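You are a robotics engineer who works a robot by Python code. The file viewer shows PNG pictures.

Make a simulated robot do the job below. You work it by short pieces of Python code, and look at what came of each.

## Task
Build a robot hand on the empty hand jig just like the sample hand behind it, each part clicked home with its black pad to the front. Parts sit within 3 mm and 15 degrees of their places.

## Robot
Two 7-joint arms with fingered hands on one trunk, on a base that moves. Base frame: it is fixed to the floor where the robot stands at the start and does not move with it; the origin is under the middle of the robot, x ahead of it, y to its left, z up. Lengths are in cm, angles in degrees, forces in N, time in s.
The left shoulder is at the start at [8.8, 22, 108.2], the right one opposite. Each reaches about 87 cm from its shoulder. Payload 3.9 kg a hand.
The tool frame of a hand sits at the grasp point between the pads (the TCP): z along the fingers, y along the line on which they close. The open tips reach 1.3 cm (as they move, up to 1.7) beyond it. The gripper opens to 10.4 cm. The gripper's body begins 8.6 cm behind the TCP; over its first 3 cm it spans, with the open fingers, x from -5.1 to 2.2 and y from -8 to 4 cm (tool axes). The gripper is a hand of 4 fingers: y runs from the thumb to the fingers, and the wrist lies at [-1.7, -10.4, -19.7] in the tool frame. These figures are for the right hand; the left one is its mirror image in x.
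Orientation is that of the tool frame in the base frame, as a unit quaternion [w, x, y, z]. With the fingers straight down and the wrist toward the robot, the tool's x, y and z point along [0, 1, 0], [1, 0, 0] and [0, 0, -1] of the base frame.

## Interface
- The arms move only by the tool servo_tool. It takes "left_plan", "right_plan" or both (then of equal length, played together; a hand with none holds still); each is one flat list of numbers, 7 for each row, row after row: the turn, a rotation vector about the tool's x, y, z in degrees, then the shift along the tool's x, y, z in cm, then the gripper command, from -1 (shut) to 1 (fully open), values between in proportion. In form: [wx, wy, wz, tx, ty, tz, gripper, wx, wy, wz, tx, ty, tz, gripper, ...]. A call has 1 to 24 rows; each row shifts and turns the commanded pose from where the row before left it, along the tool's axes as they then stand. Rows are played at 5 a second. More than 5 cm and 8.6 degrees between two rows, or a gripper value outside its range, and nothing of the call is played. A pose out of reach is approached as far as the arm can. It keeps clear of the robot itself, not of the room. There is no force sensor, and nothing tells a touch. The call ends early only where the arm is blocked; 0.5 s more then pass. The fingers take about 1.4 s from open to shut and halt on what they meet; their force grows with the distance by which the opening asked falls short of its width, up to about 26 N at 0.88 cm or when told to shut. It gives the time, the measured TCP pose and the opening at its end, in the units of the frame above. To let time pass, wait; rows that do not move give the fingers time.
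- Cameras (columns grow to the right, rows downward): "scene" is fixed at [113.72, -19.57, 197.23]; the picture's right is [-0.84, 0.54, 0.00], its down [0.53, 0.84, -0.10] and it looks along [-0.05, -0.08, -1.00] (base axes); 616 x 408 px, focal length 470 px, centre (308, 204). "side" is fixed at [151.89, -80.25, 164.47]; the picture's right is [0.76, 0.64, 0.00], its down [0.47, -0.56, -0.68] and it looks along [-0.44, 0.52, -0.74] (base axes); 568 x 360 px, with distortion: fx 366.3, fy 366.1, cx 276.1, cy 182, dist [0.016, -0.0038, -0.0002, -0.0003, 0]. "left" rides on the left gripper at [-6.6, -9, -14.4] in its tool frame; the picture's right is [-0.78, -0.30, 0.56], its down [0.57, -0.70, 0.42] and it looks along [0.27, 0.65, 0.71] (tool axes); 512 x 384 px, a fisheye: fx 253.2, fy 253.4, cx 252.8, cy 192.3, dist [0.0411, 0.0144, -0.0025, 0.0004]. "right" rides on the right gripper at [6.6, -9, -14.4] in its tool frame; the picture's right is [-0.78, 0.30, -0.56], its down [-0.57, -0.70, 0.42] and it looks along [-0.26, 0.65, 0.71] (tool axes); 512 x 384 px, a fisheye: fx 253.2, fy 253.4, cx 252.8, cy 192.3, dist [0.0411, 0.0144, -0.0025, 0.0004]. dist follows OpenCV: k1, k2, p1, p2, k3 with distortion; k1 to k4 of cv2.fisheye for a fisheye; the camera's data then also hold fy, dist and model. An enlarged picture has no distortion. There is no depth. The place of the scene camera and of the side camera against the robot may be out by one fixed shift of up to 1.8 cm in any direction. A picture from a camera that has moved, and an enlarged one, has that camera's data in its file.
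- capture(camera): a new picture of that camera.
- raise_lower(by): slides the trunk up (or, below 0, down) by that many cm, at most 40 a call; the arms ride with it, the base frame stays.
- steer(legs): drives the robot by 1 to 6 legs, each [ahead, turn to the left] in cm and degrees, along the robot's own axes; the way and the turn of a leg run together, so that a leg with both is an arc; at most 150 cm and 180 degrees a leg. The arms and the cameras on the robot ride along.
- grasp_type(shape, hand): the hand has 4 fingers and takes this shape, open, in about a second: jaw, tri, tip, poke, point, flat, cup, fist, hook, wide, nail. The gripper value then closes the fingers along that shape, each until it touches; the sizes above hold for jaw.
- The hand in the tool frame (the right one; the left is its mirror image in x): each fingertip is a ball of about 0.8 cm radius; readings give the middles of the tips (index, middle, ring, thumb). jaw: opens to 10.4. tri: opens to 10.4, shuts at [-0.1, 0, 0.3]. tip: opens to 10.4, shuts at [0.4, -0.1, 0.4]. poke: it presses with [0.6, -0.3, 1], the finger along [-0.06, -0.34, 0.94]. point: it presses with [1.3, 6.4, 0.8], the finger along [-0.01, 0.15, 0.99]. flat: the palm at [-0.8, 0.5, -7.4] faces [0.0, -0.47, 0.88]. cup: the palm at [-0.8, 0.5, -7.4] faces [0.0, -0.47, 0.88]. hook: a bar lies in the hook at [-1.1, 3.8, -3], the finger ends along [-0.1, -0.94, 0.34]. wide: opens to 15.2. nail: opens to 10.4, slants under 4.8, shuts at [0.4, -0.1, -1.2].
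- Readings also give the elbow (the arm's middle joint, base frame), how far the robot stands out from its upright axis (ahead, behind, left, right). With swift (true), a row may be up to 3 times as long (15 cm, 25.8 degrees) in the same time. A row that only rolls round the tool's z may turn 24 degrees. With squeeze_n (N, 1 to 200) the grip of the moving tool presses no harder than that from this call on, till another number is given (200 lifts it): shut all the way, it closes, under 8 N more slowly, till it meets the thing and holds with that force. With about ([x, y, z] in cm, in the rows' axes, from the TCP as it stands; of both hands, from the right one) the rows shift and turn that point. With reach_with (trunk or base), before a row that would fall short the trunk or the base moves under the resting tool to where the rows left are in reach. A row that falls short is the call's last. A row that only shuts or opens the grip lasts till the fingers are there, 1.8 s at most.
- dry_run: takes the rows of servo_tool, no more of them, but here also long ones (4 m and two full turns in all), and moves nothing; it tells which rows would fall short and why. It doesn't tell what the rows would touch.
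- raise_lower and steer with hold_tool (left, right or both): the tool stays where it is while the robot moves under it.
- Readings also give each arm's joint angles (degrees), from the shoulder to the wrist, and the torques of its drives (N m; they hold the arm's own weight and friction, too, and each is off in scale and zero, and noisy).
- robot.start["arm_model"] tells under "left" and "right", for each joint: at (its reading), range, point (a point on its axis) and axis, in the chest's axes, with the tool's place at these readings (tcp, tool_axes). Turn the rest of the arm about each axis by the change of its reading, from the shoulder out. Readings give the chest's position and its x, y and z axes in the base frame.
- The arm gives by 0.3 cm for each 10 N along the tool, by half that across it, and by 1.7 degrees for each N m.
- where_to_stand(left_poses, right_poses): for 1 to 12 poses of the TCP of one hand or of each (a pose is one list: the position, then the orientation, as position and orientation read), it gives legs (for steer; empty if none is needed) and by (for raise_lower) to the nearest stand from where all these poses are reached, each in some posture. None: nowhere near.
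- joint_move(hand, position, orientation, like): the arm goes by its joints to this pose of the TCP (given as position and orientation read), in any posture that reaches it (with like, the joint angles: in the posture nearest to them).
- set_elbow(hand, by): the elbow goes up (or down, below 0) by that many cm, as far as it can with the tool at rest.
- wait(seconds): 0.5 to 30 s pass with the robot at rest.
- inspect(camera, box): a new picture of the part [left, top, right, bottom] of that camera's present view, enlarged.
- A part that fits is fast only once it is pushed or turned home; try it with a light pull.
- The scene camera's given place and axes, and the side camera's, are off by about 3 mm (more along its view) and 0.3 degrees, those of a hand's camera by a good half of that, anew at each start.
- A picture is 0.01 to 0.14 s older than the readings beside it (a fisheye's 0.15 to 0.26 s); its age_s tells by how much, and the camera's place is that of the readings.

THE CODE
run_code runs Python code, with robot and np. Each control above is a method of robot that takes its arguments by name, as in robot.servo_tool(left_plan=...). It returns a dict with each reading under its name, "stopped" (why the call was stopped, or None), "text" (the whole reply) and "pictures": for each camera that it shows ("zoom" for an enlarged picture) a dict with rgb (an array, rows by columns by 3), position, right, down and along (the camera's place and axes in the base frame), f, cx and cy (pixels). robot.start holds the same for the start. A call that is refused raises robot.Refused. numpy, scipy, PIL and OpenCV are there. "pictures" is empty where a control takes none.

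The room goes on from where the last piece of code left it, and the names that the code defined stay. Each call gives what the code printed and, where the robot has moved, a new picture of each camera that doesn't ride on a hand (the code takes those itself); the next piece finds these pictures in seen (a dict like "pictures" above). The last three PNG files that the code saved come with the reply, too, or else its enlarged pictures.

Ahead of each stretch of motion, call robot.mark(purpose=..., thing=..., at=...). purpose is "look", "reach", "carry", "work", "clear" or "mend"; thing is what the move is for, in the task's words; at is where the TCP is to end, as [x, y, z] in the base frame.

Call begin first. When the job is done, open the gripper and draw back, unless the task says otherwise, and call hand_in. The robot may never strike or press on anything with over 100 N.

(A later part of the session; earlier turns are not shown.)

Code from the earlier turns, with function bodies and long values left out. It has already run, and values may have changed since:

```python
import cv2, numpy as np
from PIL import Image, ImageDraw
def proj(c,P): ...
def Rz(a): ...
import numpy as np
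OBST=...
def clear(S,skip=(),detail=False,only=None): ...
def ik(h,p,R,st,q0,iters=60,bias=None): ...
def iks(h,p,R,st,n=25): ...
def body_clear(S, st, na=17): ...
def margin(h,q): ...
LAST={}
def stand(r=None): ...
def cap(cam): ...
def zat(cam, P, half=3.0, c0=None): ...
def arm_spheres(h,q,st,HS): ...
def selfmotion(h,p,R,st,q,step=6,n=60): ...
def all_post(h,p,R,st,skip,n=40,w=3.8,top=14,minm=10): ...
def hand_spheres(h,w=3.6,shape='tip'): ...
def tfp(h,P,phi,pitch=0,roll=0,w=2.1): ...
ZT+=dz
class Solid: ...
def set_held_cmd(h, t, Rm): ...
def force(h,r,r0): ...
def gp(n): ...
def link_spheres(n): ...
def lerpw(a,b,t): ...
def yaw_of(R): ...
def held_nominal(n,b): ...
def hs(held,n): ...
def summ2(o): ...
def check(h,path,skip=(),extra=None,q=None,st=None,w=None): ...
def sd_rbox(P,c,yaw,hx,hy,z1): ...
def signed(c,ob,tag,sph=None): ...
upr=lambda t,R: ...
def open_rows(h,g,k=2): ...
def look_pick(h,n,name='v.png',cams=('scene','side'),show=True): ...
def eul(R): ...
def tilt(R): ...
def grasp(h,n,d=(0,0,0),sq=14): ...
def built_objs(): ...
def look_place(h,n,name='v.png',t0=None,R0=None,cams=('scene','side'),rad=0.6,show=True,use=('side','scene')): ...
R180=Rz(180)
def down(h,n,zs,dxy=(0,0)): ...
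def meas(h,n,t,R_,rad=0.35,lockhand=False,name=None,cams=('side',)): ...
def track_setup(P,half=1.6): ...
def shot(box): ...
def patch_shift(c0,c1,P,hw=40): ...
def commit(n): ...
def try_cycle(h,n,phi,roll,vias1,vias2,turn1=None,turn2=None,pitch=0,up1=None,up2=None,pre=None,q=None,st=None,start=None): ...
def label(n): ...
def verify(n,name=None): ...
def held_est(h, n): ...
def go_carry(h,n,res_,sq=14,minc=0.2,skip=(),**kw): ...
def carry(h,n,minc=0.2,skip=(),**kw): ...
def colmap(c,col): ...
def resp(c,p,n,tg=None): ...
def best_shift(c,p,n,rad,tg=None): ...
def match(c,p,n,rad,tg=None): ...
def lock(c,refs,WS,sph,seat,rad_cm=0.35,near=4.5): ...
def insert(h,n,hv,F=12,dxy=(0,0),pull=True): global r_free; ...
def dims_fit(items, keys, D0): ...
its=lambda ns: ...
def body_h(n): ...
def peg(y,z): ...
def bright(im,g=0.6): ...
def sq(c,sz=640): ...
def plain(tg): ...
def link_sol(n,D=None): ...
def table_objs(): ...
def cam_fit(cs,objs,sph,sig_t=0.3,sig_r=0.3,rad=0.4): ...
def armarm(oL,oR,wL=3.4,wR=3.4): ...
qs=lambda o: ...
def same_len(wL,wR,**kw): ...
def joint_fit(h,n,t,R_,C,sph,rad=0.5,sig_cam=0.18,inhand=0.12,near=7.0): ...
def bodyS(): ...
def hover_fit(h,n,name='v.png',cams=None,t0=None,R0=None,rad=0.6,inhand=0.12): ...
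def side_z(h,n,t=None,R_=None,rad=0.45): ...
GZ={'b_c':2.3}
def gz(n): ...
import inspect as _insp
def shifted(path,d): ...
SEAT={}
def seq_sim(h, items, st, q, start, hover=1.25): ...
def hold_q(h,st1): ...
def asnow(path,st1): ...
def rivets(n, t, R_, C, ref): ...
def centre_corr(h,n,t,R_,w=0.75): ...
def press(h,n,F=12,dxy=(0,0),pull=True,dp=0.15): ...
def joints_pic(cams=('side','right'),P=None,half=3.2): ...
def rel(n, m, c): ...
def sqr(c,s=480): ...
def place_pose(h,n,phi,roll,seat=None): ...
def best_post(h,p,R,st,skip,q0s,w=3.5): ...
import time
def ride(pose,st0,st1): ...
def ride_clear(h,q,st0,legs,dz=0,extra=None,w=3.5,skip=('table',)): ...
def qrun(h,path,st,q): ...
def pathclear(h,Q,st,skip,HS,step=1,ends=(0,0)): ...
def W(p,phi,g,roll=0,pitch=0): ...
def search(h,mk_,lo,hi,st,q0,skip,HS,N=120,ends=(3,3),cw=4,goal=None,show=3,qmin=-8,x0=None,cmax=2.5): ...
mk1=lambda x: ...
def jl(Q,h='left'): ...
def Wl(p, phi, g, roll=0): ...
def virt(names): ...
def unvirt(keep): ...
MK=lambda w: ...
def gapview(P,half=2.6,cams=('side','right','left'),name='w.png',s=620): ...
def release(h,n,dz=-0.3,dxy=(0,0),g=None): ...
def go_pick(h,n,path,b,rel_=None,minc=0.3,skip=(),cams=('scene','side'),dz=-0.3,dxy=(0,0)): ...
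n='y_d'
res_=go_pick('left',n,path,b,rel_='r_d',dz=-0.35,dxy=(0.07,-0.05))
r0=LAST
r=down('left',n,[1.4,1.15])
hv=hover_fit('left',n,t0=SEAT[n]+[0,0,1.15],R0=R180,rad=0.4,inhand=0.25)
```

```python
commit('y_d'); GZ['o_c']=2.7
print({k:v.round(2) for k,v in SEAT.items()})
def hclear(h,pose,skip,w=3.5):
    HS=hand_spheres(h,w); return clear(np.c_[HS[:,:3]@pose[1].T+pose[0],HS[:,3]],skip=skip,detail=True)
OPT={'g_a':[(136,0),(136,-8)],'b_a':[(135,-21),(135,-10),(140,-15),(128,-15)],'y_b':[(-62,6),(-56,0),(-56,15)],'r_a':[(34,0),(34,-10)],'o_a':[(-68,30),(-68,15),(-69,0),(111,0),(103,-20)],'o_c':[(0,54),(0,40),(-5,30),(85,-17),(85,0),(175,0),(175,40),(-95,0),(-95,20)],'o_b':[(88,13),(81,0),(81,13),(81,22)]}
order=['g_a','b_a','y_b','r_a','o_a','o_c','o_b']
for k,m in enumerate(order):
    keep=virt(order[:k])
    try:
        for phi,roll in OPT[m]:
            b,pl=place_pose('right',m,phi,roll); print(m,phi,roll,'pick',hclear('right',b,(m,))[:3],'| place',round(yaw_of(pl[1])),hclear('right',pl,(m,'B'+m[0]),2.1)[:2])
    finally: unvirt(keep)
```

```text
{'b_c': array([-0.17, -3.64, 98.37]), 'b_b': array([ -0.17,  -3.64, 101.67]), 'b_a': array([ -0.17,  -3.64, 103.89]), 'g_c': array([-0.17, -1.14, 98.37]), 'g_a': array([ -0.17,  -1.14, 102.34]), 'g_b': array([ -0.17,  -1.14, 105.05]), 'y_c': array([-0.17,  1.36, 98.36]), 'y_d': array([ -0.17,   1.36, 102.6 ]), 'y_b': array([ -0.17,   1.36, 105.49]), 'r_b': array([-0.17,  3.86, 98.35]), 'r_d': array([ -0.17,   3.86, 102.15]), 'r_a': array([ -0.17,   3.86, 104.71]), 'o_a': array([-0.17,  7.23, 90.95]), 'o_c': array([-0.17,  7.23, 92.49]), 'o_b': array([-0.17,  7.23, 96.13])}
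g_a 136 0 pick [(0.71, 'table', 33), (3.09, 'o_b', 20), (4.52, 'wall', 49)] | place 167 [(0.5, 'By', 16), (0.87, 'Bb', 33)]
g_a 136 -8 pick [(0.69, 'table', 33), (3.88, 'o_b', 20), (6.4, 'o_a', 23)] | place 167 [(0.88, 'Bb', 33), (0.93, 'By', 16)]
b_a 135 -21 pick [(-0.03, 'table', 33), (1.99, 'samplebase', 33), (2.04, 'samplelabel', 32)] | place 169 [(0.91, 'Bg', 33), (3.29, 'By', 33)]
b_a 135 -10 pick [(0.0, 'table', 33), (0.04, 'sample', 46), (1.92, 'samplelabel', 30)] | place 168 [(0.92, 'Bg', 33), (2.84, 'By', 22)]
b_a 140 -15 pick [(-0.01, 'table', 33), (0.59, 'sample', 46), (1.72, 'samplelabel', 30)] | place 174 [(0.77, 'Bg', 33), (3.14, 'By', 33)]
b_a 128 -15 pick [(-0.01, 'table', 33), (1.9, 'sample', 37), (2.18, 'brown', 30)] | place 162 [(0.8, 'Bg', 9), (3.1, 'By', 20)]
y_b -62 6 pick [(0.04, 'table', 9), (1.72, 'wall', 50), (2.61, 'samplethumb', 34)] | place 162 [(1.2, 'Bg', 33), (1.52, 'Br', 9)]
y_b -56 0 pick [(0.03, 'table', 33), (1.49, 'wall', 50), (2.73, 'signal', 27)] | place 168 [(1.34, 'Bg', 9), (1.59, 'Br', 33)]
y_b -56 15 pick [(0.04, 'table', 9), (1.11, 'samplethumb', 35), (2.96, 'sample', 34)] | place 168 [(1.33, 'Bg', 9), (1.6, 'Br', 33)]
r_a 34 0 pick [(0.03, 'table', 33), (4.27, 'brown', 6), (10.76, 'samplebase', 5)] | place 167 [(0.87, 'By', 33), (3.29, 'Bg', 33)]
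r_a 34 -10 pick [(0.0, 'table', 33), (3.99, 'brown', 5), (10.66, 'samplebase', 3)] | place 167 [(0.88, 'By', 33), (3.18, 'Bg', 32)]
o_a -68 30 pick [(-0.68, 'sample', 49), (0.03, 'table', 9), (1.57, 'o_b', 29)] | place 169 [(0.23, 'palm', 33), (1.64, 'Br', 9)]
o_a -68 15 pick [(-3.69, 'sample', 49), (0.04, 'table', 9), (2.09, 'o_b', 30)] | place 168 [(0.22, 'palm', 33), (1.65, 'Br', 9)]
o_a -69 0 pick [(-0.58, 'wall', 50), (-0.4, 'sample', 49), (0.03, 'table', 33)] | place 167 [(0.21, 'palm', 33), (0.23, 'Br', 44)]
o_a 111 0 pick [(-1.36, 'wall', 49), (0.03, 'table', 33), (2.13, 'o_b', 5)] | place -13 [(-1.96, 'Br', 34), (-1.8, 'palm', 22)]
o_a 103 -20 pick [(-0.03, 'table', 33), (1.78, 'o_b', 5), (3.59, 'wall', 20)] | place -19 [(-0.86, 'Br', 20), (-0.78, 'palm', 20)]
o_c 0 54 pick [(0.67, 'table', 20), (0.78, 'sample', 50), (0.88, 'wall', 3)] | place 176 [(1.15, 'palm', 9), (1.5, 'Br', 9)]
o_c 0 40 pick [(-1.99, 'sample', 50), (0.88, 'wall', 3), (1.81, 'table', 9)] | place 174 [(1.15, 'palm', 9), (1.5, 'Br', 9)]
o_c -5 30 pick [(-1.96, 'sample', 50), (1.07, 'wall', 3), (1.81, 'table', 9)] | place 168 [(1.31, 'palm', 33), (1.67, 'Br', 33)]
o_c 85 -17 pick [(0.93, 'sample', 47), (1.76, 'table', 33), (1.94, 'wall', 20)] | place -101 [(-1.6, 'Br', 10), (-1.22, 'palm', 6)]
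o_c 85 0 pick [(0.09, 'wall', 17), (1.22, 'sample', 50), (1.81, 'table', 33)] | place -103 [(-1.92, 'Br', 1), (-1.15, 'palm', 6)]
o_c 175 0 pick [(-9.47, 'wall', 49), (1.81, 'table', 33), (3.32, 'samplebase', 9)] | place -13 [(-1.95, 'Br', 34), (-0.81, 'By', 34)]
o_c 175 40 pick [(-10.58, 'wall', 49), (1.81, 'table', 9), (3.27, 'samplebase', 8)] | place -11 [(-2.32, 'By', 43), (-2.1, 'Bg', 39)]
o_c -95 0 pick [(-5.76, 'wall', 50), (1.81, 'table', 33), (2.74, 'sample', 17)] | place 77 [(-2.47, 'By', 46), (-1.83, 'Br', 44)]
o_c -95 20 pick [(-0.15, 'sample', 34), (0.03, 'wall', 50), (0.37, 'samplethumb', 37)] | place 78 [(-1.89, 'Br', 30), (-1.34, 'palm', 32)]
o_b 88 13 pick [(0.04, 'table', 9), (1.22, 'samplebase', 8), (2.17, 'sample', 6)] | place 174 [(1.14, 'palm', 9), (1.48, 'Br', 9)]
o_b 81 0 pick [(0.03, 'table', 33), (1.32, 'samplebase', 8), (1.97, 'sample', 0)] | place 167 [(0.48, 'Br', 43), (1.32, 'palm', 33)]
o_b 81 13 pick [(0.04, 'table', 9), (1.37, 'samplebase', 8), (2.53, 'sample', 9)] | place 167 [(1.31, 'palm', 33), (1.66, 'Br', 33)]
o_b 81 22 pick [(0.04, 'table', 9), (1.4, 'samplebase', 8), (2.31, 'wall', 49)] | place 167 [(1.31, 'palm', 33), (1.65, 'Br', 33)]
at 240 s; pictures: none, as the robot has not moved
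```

```python
def grid(h,m,phis,rolls,w=3.2,skip=(),top=5,pitch=0):
    HS=hand_spheres(h,w); out=[]
    for phi in phis:
        for roll in rolls:
            b=tfp(h,gp(m),phi,pitch,roll); S=np.c_[HS[:,:3]@b[1].T+b[0],HS[:,3]]; far=np.linalg.norm(S[:,:3]-gp(m),axis=1)>3.4
            c=clear(S,skip=(m,'table')+skip,detail=True); tb=(S[far,2]-S[far,3]-ZT).min()
            out.append((round(min(c[0][0],tb+0.3),2),phi,roll,c[:3],round(tb,2)))
    out.sort(key=lambda o:-o[0])
    for o in out[:top]: print(m,o)
grid('right','o_a',range(-81,-54,3),range(-20,50,3))
grid('right','o_c',range(-17,10,3),range(40,72,2),skip=('o_a',))
grid('right','y_b',range(-68,-43,3),range(-10,20,2))
grid('right','o_b',range(72,92,3),range(0,30,3),skip=('o_a','o_c'),top=3)
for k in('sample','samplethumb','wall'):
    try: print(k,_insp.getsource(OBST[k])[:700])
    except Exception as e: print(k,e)
C={cam:zat(cam,[35,-10,97],14) for cam in('scene','side')}
Image.fromarray(np.hstack([sqr(c,800) for c in C.values()])).save('v.png')
```

```text
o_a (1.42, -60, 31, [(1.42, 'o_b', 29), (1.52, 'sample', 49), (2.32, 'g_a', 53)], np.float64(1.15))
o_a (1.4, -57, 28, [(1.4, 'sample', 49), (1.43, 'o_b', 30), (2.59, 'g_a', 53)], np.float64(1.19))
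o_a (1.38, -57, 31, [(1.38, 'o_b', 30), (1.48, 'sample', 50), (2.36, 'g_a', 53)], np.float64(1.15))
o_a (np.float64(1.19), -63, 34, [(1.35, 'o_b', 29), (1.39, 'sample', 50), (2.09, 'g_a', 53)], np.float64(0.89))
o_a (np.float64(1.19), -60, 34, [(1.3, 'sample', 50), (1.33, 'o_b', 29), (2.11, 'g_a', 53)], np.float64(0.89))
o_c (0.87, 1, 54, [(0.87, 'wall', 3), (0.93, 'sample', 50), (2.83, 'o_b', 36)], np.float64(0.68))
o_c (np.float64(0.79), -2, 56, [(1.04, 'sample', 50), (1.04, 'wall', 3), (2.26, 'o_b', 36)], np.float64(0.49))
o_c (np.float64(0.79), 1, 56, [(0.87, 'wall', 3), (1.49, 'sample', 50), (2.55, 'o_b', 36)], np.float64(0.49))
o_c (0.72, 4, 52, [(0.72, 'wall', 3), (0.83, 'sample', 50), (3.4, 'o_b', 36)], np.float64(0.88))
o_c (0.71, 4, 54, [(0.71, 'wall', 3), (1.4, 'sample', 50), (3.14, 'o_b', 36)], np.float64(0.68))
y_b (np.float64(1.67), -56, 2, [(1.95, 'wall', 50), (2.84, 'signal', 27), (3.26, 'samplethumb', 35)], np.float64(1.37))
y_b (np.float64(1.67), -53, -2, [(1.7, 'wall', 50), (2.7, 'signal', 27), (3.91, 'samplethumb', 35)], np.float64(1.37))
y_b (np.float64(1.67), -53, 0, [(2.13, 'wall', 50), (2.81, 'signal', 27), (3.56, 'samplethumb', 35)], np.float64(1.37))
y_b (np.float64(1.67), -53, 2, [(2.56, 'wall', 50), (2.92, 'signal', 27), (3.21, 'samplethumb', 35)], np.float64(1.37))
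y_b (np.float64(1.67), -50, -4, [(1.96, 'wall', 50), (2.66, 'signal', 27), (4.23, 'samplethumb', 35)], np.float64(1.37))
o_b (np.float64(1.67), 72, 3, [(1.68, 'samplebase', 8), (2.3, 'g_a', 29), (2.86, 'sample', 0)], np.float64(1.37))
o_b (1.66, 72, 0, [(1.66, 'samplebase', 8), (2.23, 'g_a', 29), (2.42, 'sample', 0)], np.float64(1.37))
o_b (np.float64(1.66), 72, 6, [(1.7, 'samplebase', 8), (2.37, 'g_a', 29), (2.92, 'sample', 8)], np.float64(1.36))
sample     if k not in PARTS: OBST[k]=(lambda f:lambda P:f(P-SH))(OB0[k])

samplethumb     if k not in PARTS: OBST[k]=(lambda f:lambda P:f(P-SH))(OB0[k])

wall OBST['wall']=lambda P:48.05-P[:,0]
at 240 s; pictures: v.png
```

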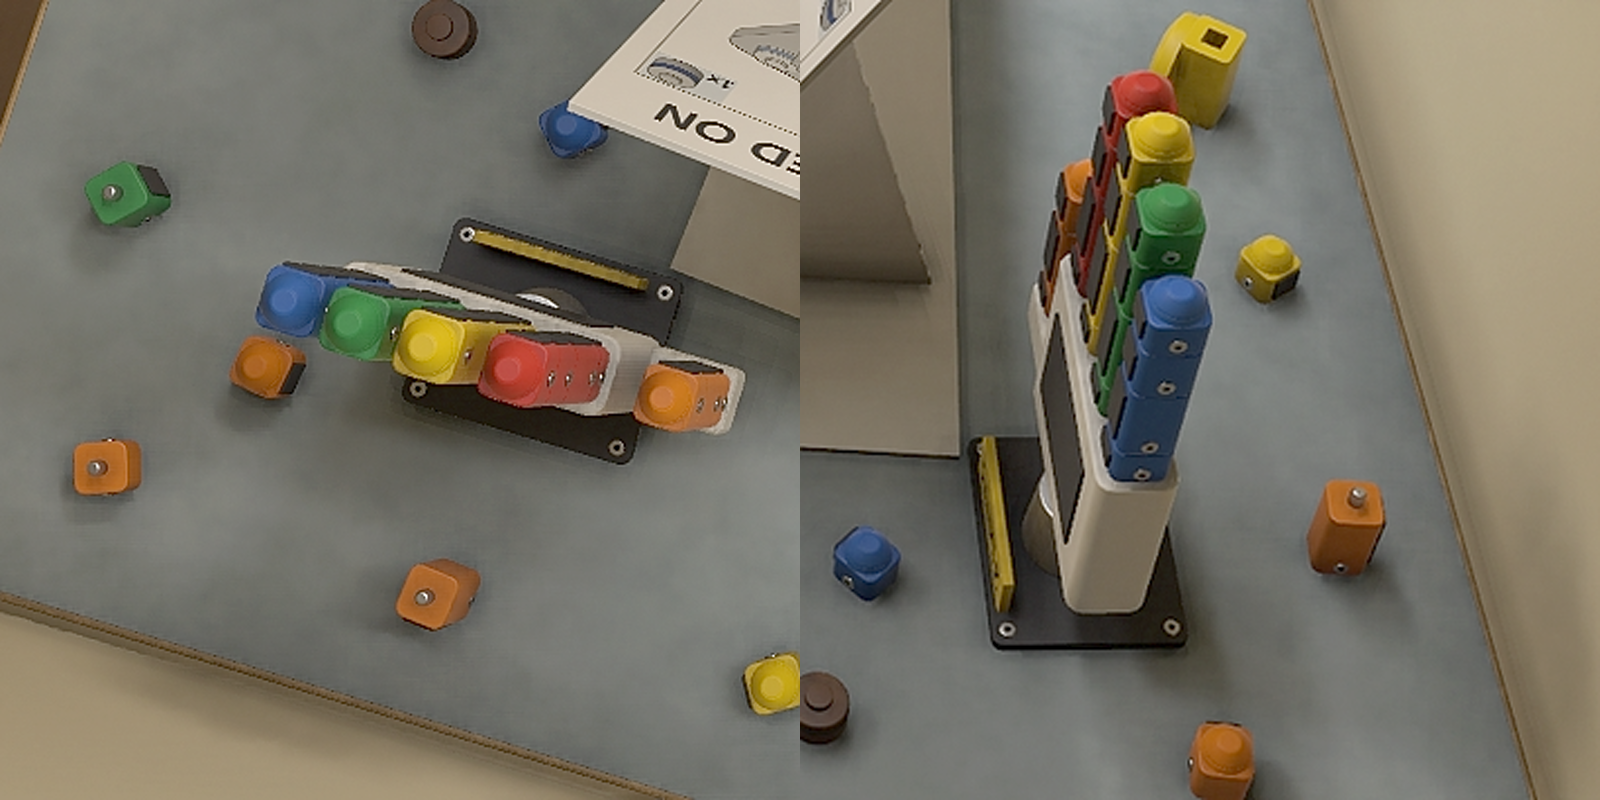

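```python
HARD={'y_b':('right',-56,2),'o_a':('right',-60,31),'o_c':('right',1,54),'g_b':('left',-46,-21)}
SEEDS={}
t0=time.time()
for m,(h,phi,roll) in HARD.items():
    b=tfp(h,gp(m),phi,0,roll); print('==',m,hclear(h,b,(m,'table'))[:2])
    for st in([-22,17,0,129],[-22,10,0,138]):
        print(' ',st); all_post(h,*b,np.array(st,float),(m,),n=30,top=5,minm=6)
print(time.time()-t0)
```

```text
== y_b [(1.95, 'wall', 50), (2.82, 'signal', 27)]
  [-22, 17, 0, 129]
[  70.   26.  -84.   55. -132.   84.  -59.] el [ 14.  -9. 122.] [(0.34, 'card', 8), (3.83, 'sample', 10)] m 31 body 22
[  61.   25.  -67.   57. -147.   90.  -65.] el [ 13. -10. 118.] [(-2.34, 'card', 8), (2.44, 'sample', 10)] m 17 body 21
[ 34. -16.  -2.  53. -49. -85.  93.] el [  2.   5. 107.] [(-4.13, 'card', 10), (-4.11, 'cardrib', 10)] m 7 body 8
[  31.  -15.    9.   72.  128.   87. -107.] el [  1.   4. 106.] [(-4.19, 'By', 5), (-4.1, 'Br', 5)] m 8 body 8
[  78.   27. -108.   75.   62.  -80.  146.] el [ 15.  -9. 124.] [(-4.23, 'card', 10), (0.77, 'cardrib', 15)] m 26 body 22
  [-22, 10, 0, 138]
[ 53. -10.  -3.  23. 143.  76. -77.] el [  9.  -3. 122.] [(-2.04, 'card', 10), (4.4, 'cardrib', 9)] m 13 body 14
[ 60.  -3. -94.  28.  46. -76. 132.] el [  9.  -4. 122.] [(-3.32, 'card', 11), (-0.6, 'cardrib', 11)] m 20 body 14
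[ 56. -11. -74.  15.  26. -73. 125.] el [  7.  -1. 122.] [(-3.59, 'card', 11), (-1.43, 'cardrib', 11)] m 12 body 13
== o_a [(1.4, 'o_b', 29), (1.52, 'sample', 49)]
  [-22, 17, 0, 129]
[  54.   70.  -82.   80. -144.   46.  -40.] el [  3. -29. 125.] [(1.27, 'sample', 16), (10.58, 'samplethumb', 16)] m 20 body 27
[  67.   68. -101.   80. -141.   42.  -31.] el [  6. -27. 128.] [(1.27, 'sample', 16), (10.58, 'samplethumb', 16)] m 23 body 27
[  25.   61.  -38.   81. -154.   54.  -62.] el [ -3. -29. 117.] [(1.27, 'sample', 16), (10.58, 'samplethumb', 16)] m 10 body 25
[ 38.  68. -76.  90.  17. -51. 154.] el [ -1. -30. 120.] [(1.26, 'sample', 16), (7.28, 'brown', 15)] m 18 body 27
[ 16.  52. -39.  87.   8. -57. 130.] el [ -6. -26. 111.] [(1.26, 'sample', 16), (7.19, 'b_a', 15)] m 42 body 22
  [-22, 10, 0, 138]
[  47.   52.  -78.   69. -156.   48.  -33.] el [  6. -31. 127.] [(1.27, 'sample', 16), (10.58, 'samplethumb', 16)] m 8 body 24
[ 26.  46. -63.  74.   2. -53. 150.] el [ -1. -30. 119.] [(1.27, 'sample', 16), (7.22, 'brown', 15)] m 22 body 20
[  16.  -13.   40.   77.  156.   40. -124.] el [ -5.  -7. 111.] [(1.26, 'sample', 16), (1.94, 'Bb', 6)] m 8 body 5
[ 18.  37. -45.  72.  -5. -53. 138.] el [ -4. -27. 116.] [(1.26, 'sample', 16), (7.12, 'brown', 15)] m 34 body 17
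[ 13.  25. -28.  70. -14. -52. 125.] el [ -6. -23. 113.] [(1.26, 'sample', 16), (7.08, 'card', 15)] m 47 body 14
== o_c [(0.83, 'wall', 3), (0.93, 'sample', 50)]
  [-22, 17, 0, 129]
[  76.   51. -131.   52. -130.  -39.  -49.] el [ 11. -21. 127.] [(6.63, 'g_a', 16), (6.92, 'sample', 16)] m 16 body 25
[  65.   61. -118.   72.   57.   28.  105.] el [  7. -25. 125.] [(5.22, 'g_a', 15), (5.53, 'sample', 15)] m 29 body 26
[ 48.  62. -72.  67. 155. -25. -10.] el [  4. -27. 121.] [(3.9, 'sample', 15), (6.63, 'g_a', 16)] m 9 body 26
[ 47.  62. -91.  67.  22.  25. 126.] el [  3. -27. 120.] [(3.4, 'g_a', 15), (5.9, 'r_a', 15)] m 46 body 26
[ 26.  52. -35.  73. 106. -34.  15.] el [ -1. -26. 113.] [(2.19, 'sample', 15), (6.64, 'g_a', 16)] m 58 body 23
  [-22, 10, 0, 138]
[  60.   38. -112.   37. -143.  -33.  -47.] el [ 10. -24. 127.] [(6.64, 'g_a', 16), (6.92, 'sample', 16)] m 21 body 22
[  55.   44. -113.   58.   65.   26.   97.] el [  8. -27. 126.] [(4.92, 'sample', 15), (5.99, 'g_a', 15)] m 34 body 23
[ 43.  43. -68.  51. 153. -23. -18.] el [  6. -28. 123.] [(4.6, 'sample', 15), (6.63, 'g_a', 16)] m 11 body 22
[ 26.   4.  21.  55.  52. -57.  -4.] el [  1. -14. 113.] [(3.43, 'sample', 15), (6.63, 'g_a', 16)] m 27 body 10
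[ 31.  39. -44.  58. 113. -27.   2.] el [  2. -27. 119.] [(2.94, 'sample', 15), (6.63, 'g_a', 16)] m 51 body 19
== g_b [(2.01, 'cardbase', 32), (2.3, 'card', 50)]
  [-22, 17, 0, 129]
[  73.   55. -119.   77.    3.   18.  112.] el [ 10.  56. 127.] [(5.71, 'card', 16), (7.57, 'card2', 15)] m 28 body 26
[  63.   56. -102.   72.  -26.   23.  131.] el [  8.  58. 124.] [(5.71, 'card', 16), (5.79, 'card2', 15)] m 41 body 26
[ 57.  56. -91.  69. -40.  28. 139.] el [  7.  58. 122.] [(5.23, 'card2', 15), (5.7, 'card', 16)] m 33 body 25
[ 49.  54. -76.  67. -56.  33. 146.] el [  6.  58. 119.] [(4.87, 'card2', 15), (5.7, 'card', 16)] m 26 body 24
[ 32.  43. -41.  65. -88.  50. 153.] el [  2.  56. 112.] [(4.65, 'card2', 15), (5.71, 'card', 16)] m 19 body 21
  [-22, 10, 0, 138]
[ 40.  44. -71.  45. -44.  39. 121.] el [  4.  48. 122.] [(5.71, 'card', 16), (6.63, 'card2', 15)] m 43 body 21
[ 45.  46. -85.  47. -29.  35. 116.] el [  5.  49. 124.] [(5.71, 'card', 16), (7.12, 'card2', 15)] m 45 body 22
[  26.   18.    9.   42. -123.   65.  124.] el [  1.  40. 115.] [(4.01, 'card', 11), (6.36, 'card2', 15)] m 40 body 14
[  75.   35. -137.   46. -149.  -36.  -77.] el [ 14.  41. 133.] [(2.48, 'card', 11), (10.41, 'cardrib', 16)] m 10 body 23
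[  62.   47. -100.   59.  155.  -28.  -49.] el [ 10.  47. 130.] [(0.77, 'card', 12), (9.23, 'cardrib', 15)] m 9 body 24
3.097978353500366
at 240 s; pictures: none, as the robot has not moved
```

```python
def scan(h,m,phi,roll,sts,seeds,w=3.3,pose=None,skip=None):
    b=pose or tfp(h,gp(m),phi,0,roll); HS=hand_spheres(h,w)
    for st in sts:
        st=np.array(st,float); best=None
        for q0 in seeds:
            q,ok=ik(h,*b,st,q0,100)
            if not ok: continue
            for qq in selfmotion(h,*b,st,q,step=6,n=30):
                mg=margin(h,qq)
                if mg<8 or qq[1]<-8 or qq[3]<18: continue
                S,_,_,P=arm_spheres(h,qq,st,HS); c=clear(S[:17],skip=(skip or (m,))+('table',),detail=True)[0]; sc=min(c[0],4)+0.05*min(mg,25)
                if best is None or sc>best[0]: best=(sc,c,qq.round(),P[3].round(),round(mg))
        print(' ',h[0],m,phi,roll,st,None if best is None else best[1:])
STS=[[-22,17,0,129],[-22,17,0,136],[-22,12,0,132],[-22,17,10,132],[-22,12,12,132],[-22,12,12,140],[-22,16,-9,130],[-22,20,15,138]]
t0=time.time()
for phi,roll in((-56,2),(-62,7)): scan('right','y_b',phi,roll,STS,[[96,15,-139,57,-86,56,-49]])
for phi,roll in((-56,0),(-56,-12)):
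    b=tfp('left',gp('y_b'),phi,0,roll); print(hclear('left',b,('y_b','table')))
    scan('left','y_b',phi,roll,[[-22,17,0,129],[-22,16,-9,136],[-22,10,-15,136],[-24,12,-25,140]],[[82,44,-112,66,153,-21,-50],[60,20,-100,40,60,-50,60],[50,20,-100,40,0,30,90]])
print(time.time()-t0)
```

```text
r y_b -56 2 [-22.  17.   0. 129.] ((3.1, 'wall', 15), array([  83.,   23., -110.,   52., -107.,   74.,  -54.]), array([ 16.,  -6., 126.]), 37)
  r y_b -56 2 [-22.  17.   0. 136.] ((3.31, 'card', 10), array([  75.,   13., -114.,   35., -106.,   67.,  -57.]), array([ 14.,  -3., 128.]), 33)
  r y_b -56 2 [-22.  12.   0. 132.] ((3.23, 'wall', 15), array([  82.,    9., -120.,   37.,  -96.,   70.,  -56.]), array([ 15.,  -5., 127.]), 27)
  r y_b -56 2 [-22.  17.  10. 132.] ((2.9, 'wall', 15), array([  67.,   39.,  -90.,   63., -126.,   81.,  -51.]), array([ 18.,  -9., 125.]), 34)
  r y_b -56 2 [-22.  12.  12. 132.] ((2.82, 'card', 8), array([  65.,   35.,  -85.,   60., -129.,   85.,  -51.]), array([ 18., -11., 124.]), 30)
  r y_b -56 2 [-22.  12.  12. 140.] ((3.07, 'wall', 15), array([  59.,   23.,  -83.,   40., -135.,   76.,  -54.]), array([ 16.,  -7., 127.]), 29)
  r y_b -56 2 [-22.  16.  -9. 130.] ((1.66, 'card', 10), array([  85.,    1., -122.,   30.,  -93.,   69.,  -64.]), array([ 11.,  -3., 125.]), 24)
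  r y_b -56 2 [-22.  20.  15. 138.] ((3.01, 'wall', 15), array([  53.,   44.,  -78.,   61., -138.,   78.,  -53.]), array([ 17.,  -8., 127.]), 26)
  r y_b -62 7 [-22.  17.   0. 129.] ((3.5, 'wall', 15), array([  87.,   22., -118.,   54., -100.,   70.,  -45.]), array([ 16.,  -5., 128.]), 29)
  r y_b -62 7 [-22.  17.   0. 136.] ((3.51, 'card', 10), array([  78.,   13., -122.,   37.,  -98.,   64.,  -47.]), array([ 15.,  -2., 129.]), 25)
  r y_b -62 7 [-22.  12.   0. 132.] ((3.32, 'card', 10), array([  84.,    9., -124.,   39.,  -92.,   68.,  -47.]), array([ 15.,  -5., 127.]), 23)
  r y_b -62 7 [-22.  17.  10. 132.] ((3.3, 'wall', 15), array([  69.,   40.,  -95.,   64., -123.,   79.,  -41.]), array([ 18.,  -9., 126.]), 36)
  r y_b -62 7 [-22.  12.  12. 132.] ((3.23, 'card', 8), array([  67.,   35.,  -89.,   61., -126.,   83.,  -41.]), array([ 19., -11., 125.]), 32)
  r y_b -62 7 [-22.  12.  12. 140.] ((3.41, 'wall', 15), array([  62.,   24.,  -92.,   41., -127.,   74.,  -43.]), array([ 17.,  -7., 128.]), 37)
  r y_b -62 7 [-22.  16.  -9. 130.] ((1.63, 'card', 10), array([  85.,    3., -122.,   33.,  -93.,   68.,  -54.]), array([ 12.,  -3., 125.]), 25)
  r y_b -62 7 [-22.  20.  15. 138.] ((3.36, 'wall', 15), array([  55.,   45.,  -85.,   62., -133.,   75.,  -43.]), array([ 18.,  -7., 128.]), 31)
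[(0.22, 'wall', 17), (3.99, 'cardrib', 50), (4.1, 'signal', 27), (4.62, 'samplethumb', 50)]
  l y_b -56 0 [-22.  17.   0. 129.] ((-1.11, 'card', 10), array([  85.,    7., -130.,   42.,  -25.,   12.,  155.]), array([ 15.,  33., 125.]), 17)
  l y_b -56 0 [-22.  16.  -9. 136.] ((0.19, 'card', 10), array([  74.,   17., -126.,   43.,  -32.,    5.,  154.]), array([ 17.,  32., 128.]), 18)
  l y_b -56 0 [-22.  10. -15. 136.] ((2.3, 'card', 10), array([  73.,   37., -122.,   60.,  -49.,    1.,  164.]), array([ 20.,  32., 130.]), 8)
  l y_b -56 0 [-24.  12. -25. 140.] ((2.0, 'card', 10), array([  59.,   44., -109.,   54.,  -56.,    2.,  163.]), array([ 20.,  31., 130.]), 9)
[(-1.18, 'wall', 17), (3.42, 'signal', 27), (6.89, 'samplethumb', 50), (6.98, 'cardrib', 50)]
  l y_b -56 -12 [-22.  17.   0. 129.] ((-0.7, 'card', 10), array([  87.,    3., -120.,   43.,  142.,  -19.,   -8.]), array([ 14.,  30., 125.]), 22)
  l y_b -56 -12 [-22.  16.  -9. 136.] ((1.71, 'card', 11), array([  79.,   10., -124.,   44.,  153.,  -12.,  -18.]), array([ 17.,  28., 129.]), 11)
  l y_b -56 -12 [-22.  10. -15. 136.] ((3.72, 'card', 11), array([  81.,   31., -124.,   64.,  155.,   -5.,  -24.]), array([ 21.,  27., 133.]), 9)
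  l y_b -56 -12 [-24.  12. -25. 140.] ((3.89, 'card', 11), array([  70.,   38., -117.,   59.,  151.,   -4.,  -26.]), array([ 21.,  27., 133.]), 13)
5.899644374847412
at 240 s; pictures: none, as the robot has not moved
```

```python
JOB={'g_a':('right',136,-8),'r_a':('right',34,0),'y_b':('right',-58,4),'b_a':('right',133,-19),'o_a':('right',-60,31),'o_c':('right',1,54),'o_b':('right',81,13),'g_b':('left',-46,-21)}
def posts(h,pose,st,skip,w=3.3,n=14,top=2):
    HS=hand_spheres(h,w); fam=[]
    for q in iks(h,*pose,st,n):
        if any(np.abs(F-q).max(1).min()<12 for F,_ in fam): continue
        F=np.array(selfmotion(h,*pose,st,q,step=7,n=30)); best=None
        for qq in F:
            mg=margin(h,qq)
            if mg<5 or qq[1]<-8 or qq[3]<18: continue
            S,_,_,P=arm_spheres(h,qq,st,HS); c=clear(S[:17],skip=skip+('table',),detail=True)[0]; bc=body_clear(S,st); sc=min(c[0],4,bc-4)+0.08*min(mg,25)
            if best is None or sc>best[0]: best=(round(sc,1),c[:2],qq.round().astype(int).tolist(),round(mg))
        fam.append((F,best))
    return sorted([b for F,b in fam if b],key=lambda b:-b[0])[:top]
t0=time.time()
for st in([-22.3,19.1,4,136],[-22.5,12,4,136]):
    st=np.array(st,float); print('=====',st); names=list(JOB)
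    for k,m in enumerate(names):
        keep=virt(names[:k])
        try:
            h,phi,roll=JOB[m]; b,pl=place_pose(h,m,phi,roll)
            print(m,'pick ',posts(h,b,st,(m,))); print('    place',posts(h,pl,st,(m,)))
        finally: unvirt(keep)
print(time.time()-t0)
```

```text
===== [-22.3  19.1   4.  136. ]
g_a pick  []
    place [(np.float64(5.2), (8.47, 'card'), [-8, 72, -19, 129, -83, 99, 55], 15), (np.float64(4.8), (11.59, 'card'), [-56, 137, 16, 130, -40, 54, 28], 10)]
r_a pick  [(6.0, (18.16, 'Bb'), [-23, 82, -34, 99, 12, 2, 52], 43), (6.0, (5.92, 'Bb'), [-11, 2, 36, 105, 40, -76, -57], 25)]
    place [(np.float64(4.1), (8.27, 'card'), [17, 68, -41, 131, -84, 98, 76], 13)]
y_b pick  [(5.3, (3.31, 'card'), [70, 26, -100, 47, -120, 71, -52], 44), (np.float64(-1.4), (-3.12, 'card'), [70, 29, -112, 68, 59, -72, 151], 21)]
    place [(np.float64(3.8), (8.85, 'card'), [17, 73, -39, 132, -82, 98, 77], 12)]
b_a pick  [(np.float64(6.0), (5.08, 'sample'), [60, 68, -122, 73, -1, 54, 7], 25), (np.float64(4.4), (3.59, 'card'), [72, -1, 137, 84, 111, 101, -27], 10)]
    place [(np.float64(5.4), (13.23, 'card'), [-24, 81, -6, 126, -71, 91, 36], 18)]
o_a pick  [(3.3, (1.26, 'sample'), [19, 58, -55, 75, 7, -44, 147], 25), (np.float64(2.7), (1.27, 'sample'), [55, 65, -97, 68, -147, 35, -28], 17)]
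    place [(np.float64(5.9), (8.51, 'card'), [89, 25, -122, 121, 112, -59, -70], 23), (4.0, (1.99, 'card'), [79, 29, -122, 100, -70, 68, 91], 25)]
o_c pick  [(6.0, (4.31, 'sample'), [32, 51, -47, 50, 139, -36, -15], 25), (np.float64(6.0), (6.57, 'sample'), [58, 47, -118, 31, -139, -45, -45], 25)]
    place [(6.0, (8.0, 'card'), [73, 23, -109, 111, 110, -90, -50], 25), (3.5, (1.48, 'card'), [77, 19, -120, 90, -66, 86, 108], 27)]
o_b pick  []
    place [(np.float64(6.0), (4.04, 'card'), [85, 51, -122, 117, -64, 55, 80], 25), (np.float64(5.0), (10.12, 'card'), [114, 28, -134, 132, 147, -31, -103], 12)]
g_b pick  [(6.0, (5.71, 'card'), [66, 38, -117, 59, 7, 21, 107], 30), (6.0, (5.15, 'card2'), [38, 29, -46, 45, -85, 45, 141], 31)]
    place []
===== [-22.5  12.    4.  136. ]
g_a pick  [(6.0, (3.99, 'wall'), [51, 48, -74, 33, 131, -85, -141], 30), (np.float64(5.3), (6.2, 'wall'), [60, 21, 129, 38, 103, 99, -1], 16)]
    place [(np.float64(5.2), (7.22, 'card'), [8, 61, -34, 128, -87, 98, 69], 16)]
r_a pick  [(6.0, (12.21, 'Bb'), [-23, 7, 17, 113, 39, -64, -41], 30), (6.0, (21.62, 'Bb'), [17, 92, -68, 100, -132, 0, -146], 26)]
    place [(np.float64(5.0), (7.93, 'card'), [30, 54, -52, 126, -86, 96, 88], 18), (np.float64(4.2), (14.57, 'card'), [140, 22, -139, 132, -156, -38, -154], 8)]
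y_b pick  [(5.4, (3.43, 'wall'), [77, 10, -122, 33, -96, 67, -52], 25), (np.float64(-1.5), (-3.18, 'card'), [75, 15, -119, 58, 70, -71, 151], 21)]
    place [(np.float64(4.4), (8.42, 'card'), [30, 58, -51, 128, -84, 98, 90], 16)]
b_a pick  [(6.0, (5.08, 'sample'), [60, 66, -119, 79, -4, 45, 14], 28), (4.3, (2.32, 'sample'), [6, 40, -16, 90, 86, -82, -114], 33)]
    place [(np.float64(4.7), (11.48, 'card'), [-5, 73, -24, 129, -76, 90, 51], 15)]
o_a pick  [(3.3, (1.26, 'sample'), [18, 50, -52, 79, 3, -53, 145], 27), (np.float64(2.3), (1.21, 'sample'), [55, 61, -92, 74, -150, 45, -25], 14)]
    place [(6.0, (7.93, 'Br'), [59, 26, -96, 112, 94, -90, -62], 25), (4.0, (1.98, 'card'), [81, 17, -120, 91, -62, 70, 92], 27)]
o_c pick  [(6.0, (6.93, 'sample'), [61, 48, -114, 44, -138, -34, -50], 26), (np.float64(5.6), (3.78, 'sample'), [35, 52, -58, 61, 141, -23, -9], 23)]
    place [(3.5, (1.51, 'card'), [79, 6, -120, 79, -58, 88, 106], 27)]
o_b pick  [(6.0, (4.01, 'wall'), [41, 43, -43, 43, 105, -70, -74], 41), (np.float64(6.0), (5.06, 'wall'), [56, 44, -123, 28, 8, 63, 73], 24)]
    place [(5.9, (3.93, 'card'), [89, 36, -122, 111, -54, 52, 82], 25), (np.float64(5.5), (10.12, 'card'), [110, 23, -124, 125, 145, -35, -92], 19)]
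g_b pick  [(6.0, (5.64, 'card'), [66, 42, -121, 56, 15, 28, 99], 26), (np.float64(2.8), (2.06, 'card'), [80, 29, -138, 46, -151, -35, -72], 9)]
    place [(np.float64(5.0), (14.35, 'card'), [87, 0, -83, 93, 121, -85, -62], 23), (np.float64(4.8), (7.69, 'card'), [95, -2, -100, 75, -46, 80, 94], 21)]
18.51064443588257
at 240 s; pictures: none, as the robot has not moved
```

```python
t0=time.time()
for st in([-22.5,8,6,136],[-23.5,7,10,136],[-22.5,9,3,139]):
    st=np.array(st,float); print('=====',st); names=list(JOB)
    for k,m in enumerate(names):
        keep=virt(names[:k])
        try:
            h,phi,roll=JOB[m]; b,pl=place_pose(h,m,phi,roll)
            f=lambda L:[(float(a),c,q,mg) for a,c,q,mg in L]
            print(m,'pick ',f(posts(h,b,st,(m,),n=22,top=3))); print('    place',f(posts(h,pl,st,(m,),n=18)))
        finally: unvirt(keep)
print(time.time()-t0)
```

```text
===== [-22.5   8.    6.  136. ]
g_a pick  [(6.0, (6.2, 'wall'), [57, 54, -120, 38, -7, 76, 20], 27), (6.0, (5.65, 'wall'), [32, 48, -34, 54, 99, -90, -126], 25), (5.3, (6.2, 'wall'), [66, 14, 130, 54, 102, 99, -6], 16)]
    place [(5.3, (6.77, 'card'), [16, 60, -43, 128, -86, 92, 75], 16)]
r_a pick  [(6.0, (20.21, 'Bb'), [-27, 10, 24, 102, -128, 57, 124], 33), (6.0, (21.62, 'Bb'), [-4, 87, -44, 105, -139, 8, -144], 25), (6.0, (14.55, 'Bb'), [-28, 11, 9, 117, 35, -57, -32], 27)]
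    place [(5.3, (7.86, 'card'), [40, 52, -62, 124, -83, 88, 93], 20), (4.5, (14.57, 'card'), [141, 17, -136, 128, -150, -39, -153], 11)]
y_b pick  [(5.2, (3.19, 'card'), [75, 6, -121, 27, -94, 69, -53], 25), (-1.4, (-3.08, 'card'), [75, 11, -119, 54, 74, -72, 151], 21), (-2.0, (-3.42, 'card'), [41, -5, -7, 46, 146, 86, -79], 18)]
    place [(4.6, (8.33, 'card'), [34, 52, -55, 126, -85, 96, 95], 18), (3.9, (14.99, 'card'), [143, 18, -138, 130, -152, -41, -150], 9)]
b_a pick  [(6.0, (5.08, 'sample'), [5, 27, -2, 72, -107, 88, 48], 27), (4.8, (2.77, 'sample'), [5, 39, -18, 94, 84, -79, -109], 36)]
    place [(4.3, (10.46, 'card'), [-7, 54, -19, 130, -88, 101, 60], 14)]
o_a pick  [(3.3, (1.26, 'sample'), [16, 48, -50, 82, 0, -58, 146], 26), (2.1, (1.27, 'sample'), [48, 61, -82, 78, -154, 52, -27], 10), (2.1, (1.26, 'sample'), [72, 55, -136, 86, 20, -45, -160], 11)]
    place [(6.0, (8.17, 'Br'), [61, 20, -95, 107, 97, -88, -61], 27), (4.0, (2.01, 'card'), [84, 11, -121, 86, -55, 68, 91], 26)]
o_c pick  [(6.0, (6.93, 'sample'), [60, 50, -110, 51, -137, -28, -54], 27), (6.0, (6.93, 'sample'), [24, 46, -55, 54, -22, 23, 145], 27), (5.3, (3.31, 'sample'), [35, 54, -61, 68, 138, -16, -3], 26)]
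    place [(6.0, (8.0, 'card'), [81, 3, -108, 91, 124, -88, -54], 26), (3.5, (1.5, 'card'), [78, 2, -118, 72, -56, 90, 107], 25)]
o_b pick  [(6.0, (4.03, 'wall'), [51, 52, -75, 52, 133, -56, -74], 31), (6.0, (5.06, 'wall'), [59, 50, -121, 42, 6, 54, 74], 26), (6.0, (5.06, 'wall'), [59, 4, 116, 51, 136, 89, 59], 26)]
    place [(5.8, (3.96, 'card'), [93, 30, -124, 108, -46, 48, 81], 23), (5.8, (10.12, 'card'), [107, 23, -119, 122, 141, -38, -86], 22)]
g_b pick  [(6.0, (5.03, 'card'), [64, 40, -121, 48, 12, 35, 100], 26), (1.7, (-0.33, 'card'), [60, 42, -88, 55, 135, -35, -40], 29), (-0.5, (-1.77, 'card'), [70, -8, 130, 55, 134, 71, 84], 15)]
    place [(4.9, (14.35, 'card'), [103, 4, -93, 99, 137, -72, -72], 27), (4.9, (7.85, 'card'), [104, 2, -108, 84, -36, 73, 87], 25)]
===== [-23.5   7.   10.  136. ]
g_a pick  [(6.0, (6.2, 'wall'), [55, 58, -119, 41, -7, 74, 20], 28), (6.0, (4.73, 'wall'), [48, 60, -77, 52, 136, -75, -134], 28)]
    place [(5.2, (6.71, 'card'), [6, 53, -32, 128, -92, 100, 76], 15)]
r_a pick  [(6.0, (21.62, 'Bb'), [-1, 91, -62, 103, -67, -12, 146], 26), (6.0, (15.46, 'Bb'), [-32, 14, 9, 118, 36, -53, -27], 26), (6.0, (21.62, 'Bb'), [-35, 39, 7, 101, -115, 36, 145], 27)]
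    place [(5.6, (7.86, 'card'), [32, 51, -54, 124, -86, 92, 94], 20), (4.8, (14.57, 'card'), [139, 22, -137, 129, -153, -38, -150], 10)]
y_b pick  [(5.4, (3.39, 'wall'), [74, 10, -118, 29, -97, 70, -52], 27), (-1.4, (-3.01, 'card'), [74, 15, -119, 55, 74, -72, 152], 20), (-1.4, (-3.0, 'card'), [74, 15, -117, 55, 73, -73, 152], 20)]
    place [(5.1, (8.34, 'card'), [38, 58, -59, 126, -81, 89, 95], 18), (4.3, (14.99, 'card'), [141, 22, -139, 131, -155, -39, -147], 8)]
b_a pick  [(6.0, (5.08, 'sample'), [60, 69, -119, 85, 1, 39, 13], 28), (4.9, (2.86, 'sample'), [3, 45, -19, 95, 90, -73, -108], 42)]
    place [(4.4, (10.39, 'card'), [-11, 53, -15, 130, -88, 101, 61], 14), (3.8, (14.06, 'card'), [-59, 140, 18, 134, -24, 43, 19], 7)]
o_a pick  [(3.3, (1.26, 'sample'), [11, 48, -43, 82, -1, -59, 145], 27), (2.3, (1.26, 'sample'), [70, 59, -135, 87, 19, -46, -159], 12), (2.1, (1.24, 'sample'), [45, 64, -79, 79, -154, 52, -26], 10)]
    place [(6.0, (7.91, 'Br'), [57, 23, -92, 107, 95, -90, -60], 25), (4.0, (2.01, 'card'), [84, 14, -122, 86, -53, 66, 91], 25)]
o_c pick  [(6.0, (6.93, 'sample'), [20, 47, -49, 55, -24, 22, 146], 26), (6.0, (6.93, 'sample'), [58, 55, -107, 53, -137, -27, -56], 27), (5.0, (3.02, 'sample'), [19, 2, 30, 69, 46, -61, 1], 25)]
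    place [(6.0, (8.0, 'card'), [77, 8, -106, 92, 122, -90, -52], 25), (3.5, (1.55, 'card'), [82, 4, -122, 73, -50, 86, 105], 25)]
o_b pick  [(6.0, (5.06, 'wall'), [58, 54, -120, 46, 7, 52, 73], 27), (6.0, (3.96, 'wall'), [49, 56, -76, 54, 137, -54, -75], 27), (6.0, (5.06, 'wall'), [58, 6, 116, 53, 138, 91, 59], 24)]
    place [(5.8, (3.89, 'card'), [91, 34, -123, 108, -48, 48, 83], 24), (5.7, (10.12, 'card'), [106, 25, -120, 122, 142, -37, -86], 22)]
g_b pick  [(6.0, (4.55, 'card'), [60, 28, -116, 27, 3, 45, 106], 25), (1.1, (-0.92, 'card'), [62, 30, -87, 38, 139, -43, -46], 25), (1.0, (-0.53, 'card'), [66, -4, 126, 39, 131, 67, 91], 19)]
    place [(5.0, (14.35, 'card'), [101, 2, -91, 96, 134, -77, -73], 25), (4.9, (7.81, 'card'), [98, 0, -103, 80, -44, 79, 89], 23)]
===== [-22.5   9.    3.  139. ]
g_a pick  [(6.0, (4.13, 'wall'), [47, 38, -51, 27, 108, -88, -140], 25), (5.6, (6.21, 'wall'), [55, 21, 125, 26, 109, 95, 6], 20)]
    place [(5.6, (7.1, 'card'), [15, 56, -45, 124, -91, 95, 71], 20), (4.4, (12.88, 'card'), [116, 46, -134, 139, 156, -29, -129], 5)]
r_a pick  [(6.0, (14.09, 'Bb'), [-24, 10, 8, 110, 36, -56, -37], 33), (6.0, (18.83, 'Bb'), [-22, 8, 24, 95, -129, 56, 118], 31), (5.9, (21.62, 'Bb'), [10, 83, -59, 98, -140, 6, -145], 24)]
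    place [(5.9, (7.92, 'card'), [37, 49, -63, 120, -87, 90, 88], 24), (4.9, (14.57, 'card'), [135, 14, -136, 124, -153, -37, -154], 11)]
y_b pick  [(-0.1, (-1.36, 'card'), [54, -7, -8, 20, 149, 74, -71], 15), (-1.7, (-3.54, 'card'), [61, 0, -101, 30, 54, -74, 138], 23)]
    place [(5.8, (8.41, 'card'), [39, 53, -64, 122, -85, 91, 90], 22), (4.7, (14.99, 'card'), [138, 13, -138, 126, -152, -39, -153], 9)]
b_a pick  [(6.0, (5.08, 'sample'), [60, 57, -121, 75, 1, 43, 12], 26), (4.3, (2.26, 'sample'), [12, 41, -29, 86, 90, -73, -114], 42), (0.8, (0.39, 'sample'), [79, 43, -138, 70, -158, -47, -167], 5)]
    place [(5.5, (11.04, 'card'), [-2, 59, -28, 125, -87, 95, 55], 19)]
o_a pick  [(3.3, (1.26, 'sample'), [18, 40, -49, 72, -4, -53, 144], 28), (2.1, (1.26, 'sample'), [69, 47, -136, 77, 20, -41, -159], 11), (2.0, (1.27, 'sample'), [50, 53, -85, 68, -154, 47, -27], 10)]
    place [(6.0, (7.75, 'Br'), [56, 17, -96, 102, 92, -91, -65], 24), (4.1, (2.08, 'card'), [79, 8, -122, 80, -58, 69, 89], 25)]
o_c pick  [(6.0, (6.93, 'sample'), [25, 29, -35, 34, -47, 35, 147], 25), (6.0, (6.22, 'sample'), [39, 44, -86, 51, 29, 23, 115], 49), (6.0, (3.98, 'sample'), [36, 43, -57, 54, 139, -23, -11], 25)]
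    place [(5.9, (8.0, 'card'), [74, 0, -109, 86, 117, -91, -55], 23), (3.3, (1.57, 'card'), [72, -1, -117, 65, -63, 93, 104], 22)]
o_b pick  [(5.6, (3.61, 'wall'), [41, 29, -22, 32, 82, -73, -78], 30)]
    place [(6.0, (3.96, 'card'), [87, 27, -121, 102, -52, 51, 81], 26), (6.0, (10.12, 'card'), [96, 24, -117, 119, 126, -43, -80], 25)]
g_b pick  [(6.0, (4.04, 'card'), [33, 20, -3, 29, -112, 60, 119], 27), (6.0, (5.71, 'card'), [49, 39, -92, 37, -20, 39, 110], 35), (2.0, (1.25, 'card'), [72, 27, -138, 34, -151, -40, -73], 9)]
    place [(6.0, (14.35, 'card'), [74, 5, -82, 99, 109, -89, -59], 26), (6.0, (7.66, 'card'), [76, 3, -90, 78, -68, 88, 100], 26)]
27.51415991783142
at 240 s; pictures: none, as the robot has not moved
```

```python
st0=stand(); ims=[]
for cam in('side','scene'):
    c=cap(cam); s=2.6; im=cv2.resize(bright(c['rgb'],.55),None,fx=s,fy=s,interpolation=cv2.INTER_CUBIC)
    for (x,y),col in(((5,-8),(255,0,255)),((5,8),(255,0,255)),((10,-8),(0,255,255)),((10,8),(0,255,255)),((0,-8),(255,255,0)),((0,8),(255,255,0))):
        P=np.array([np.r_[st0[:2]+(Rz(st0[2])@[x,y,0])[:2],z] for z in np.arange(25,116,5)])
        for (u,v),z in zip(proj(c,P),P[:,2]): cv2.circle(im,(int((u+.5)*s),int((v+.5)*s)),4 if z==85 else 2,col,-1)
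    ims.append(im[:930,:700] if cam=='side' else cv2.copyMakeBorder(im[:500,700:1400],0,430,0,0,cv2.BORDER_CONSTANT))
Image.fromarray(np.hstack(ims)).save('v.png')
```

```text
at 240 s; pictures: v.png
```

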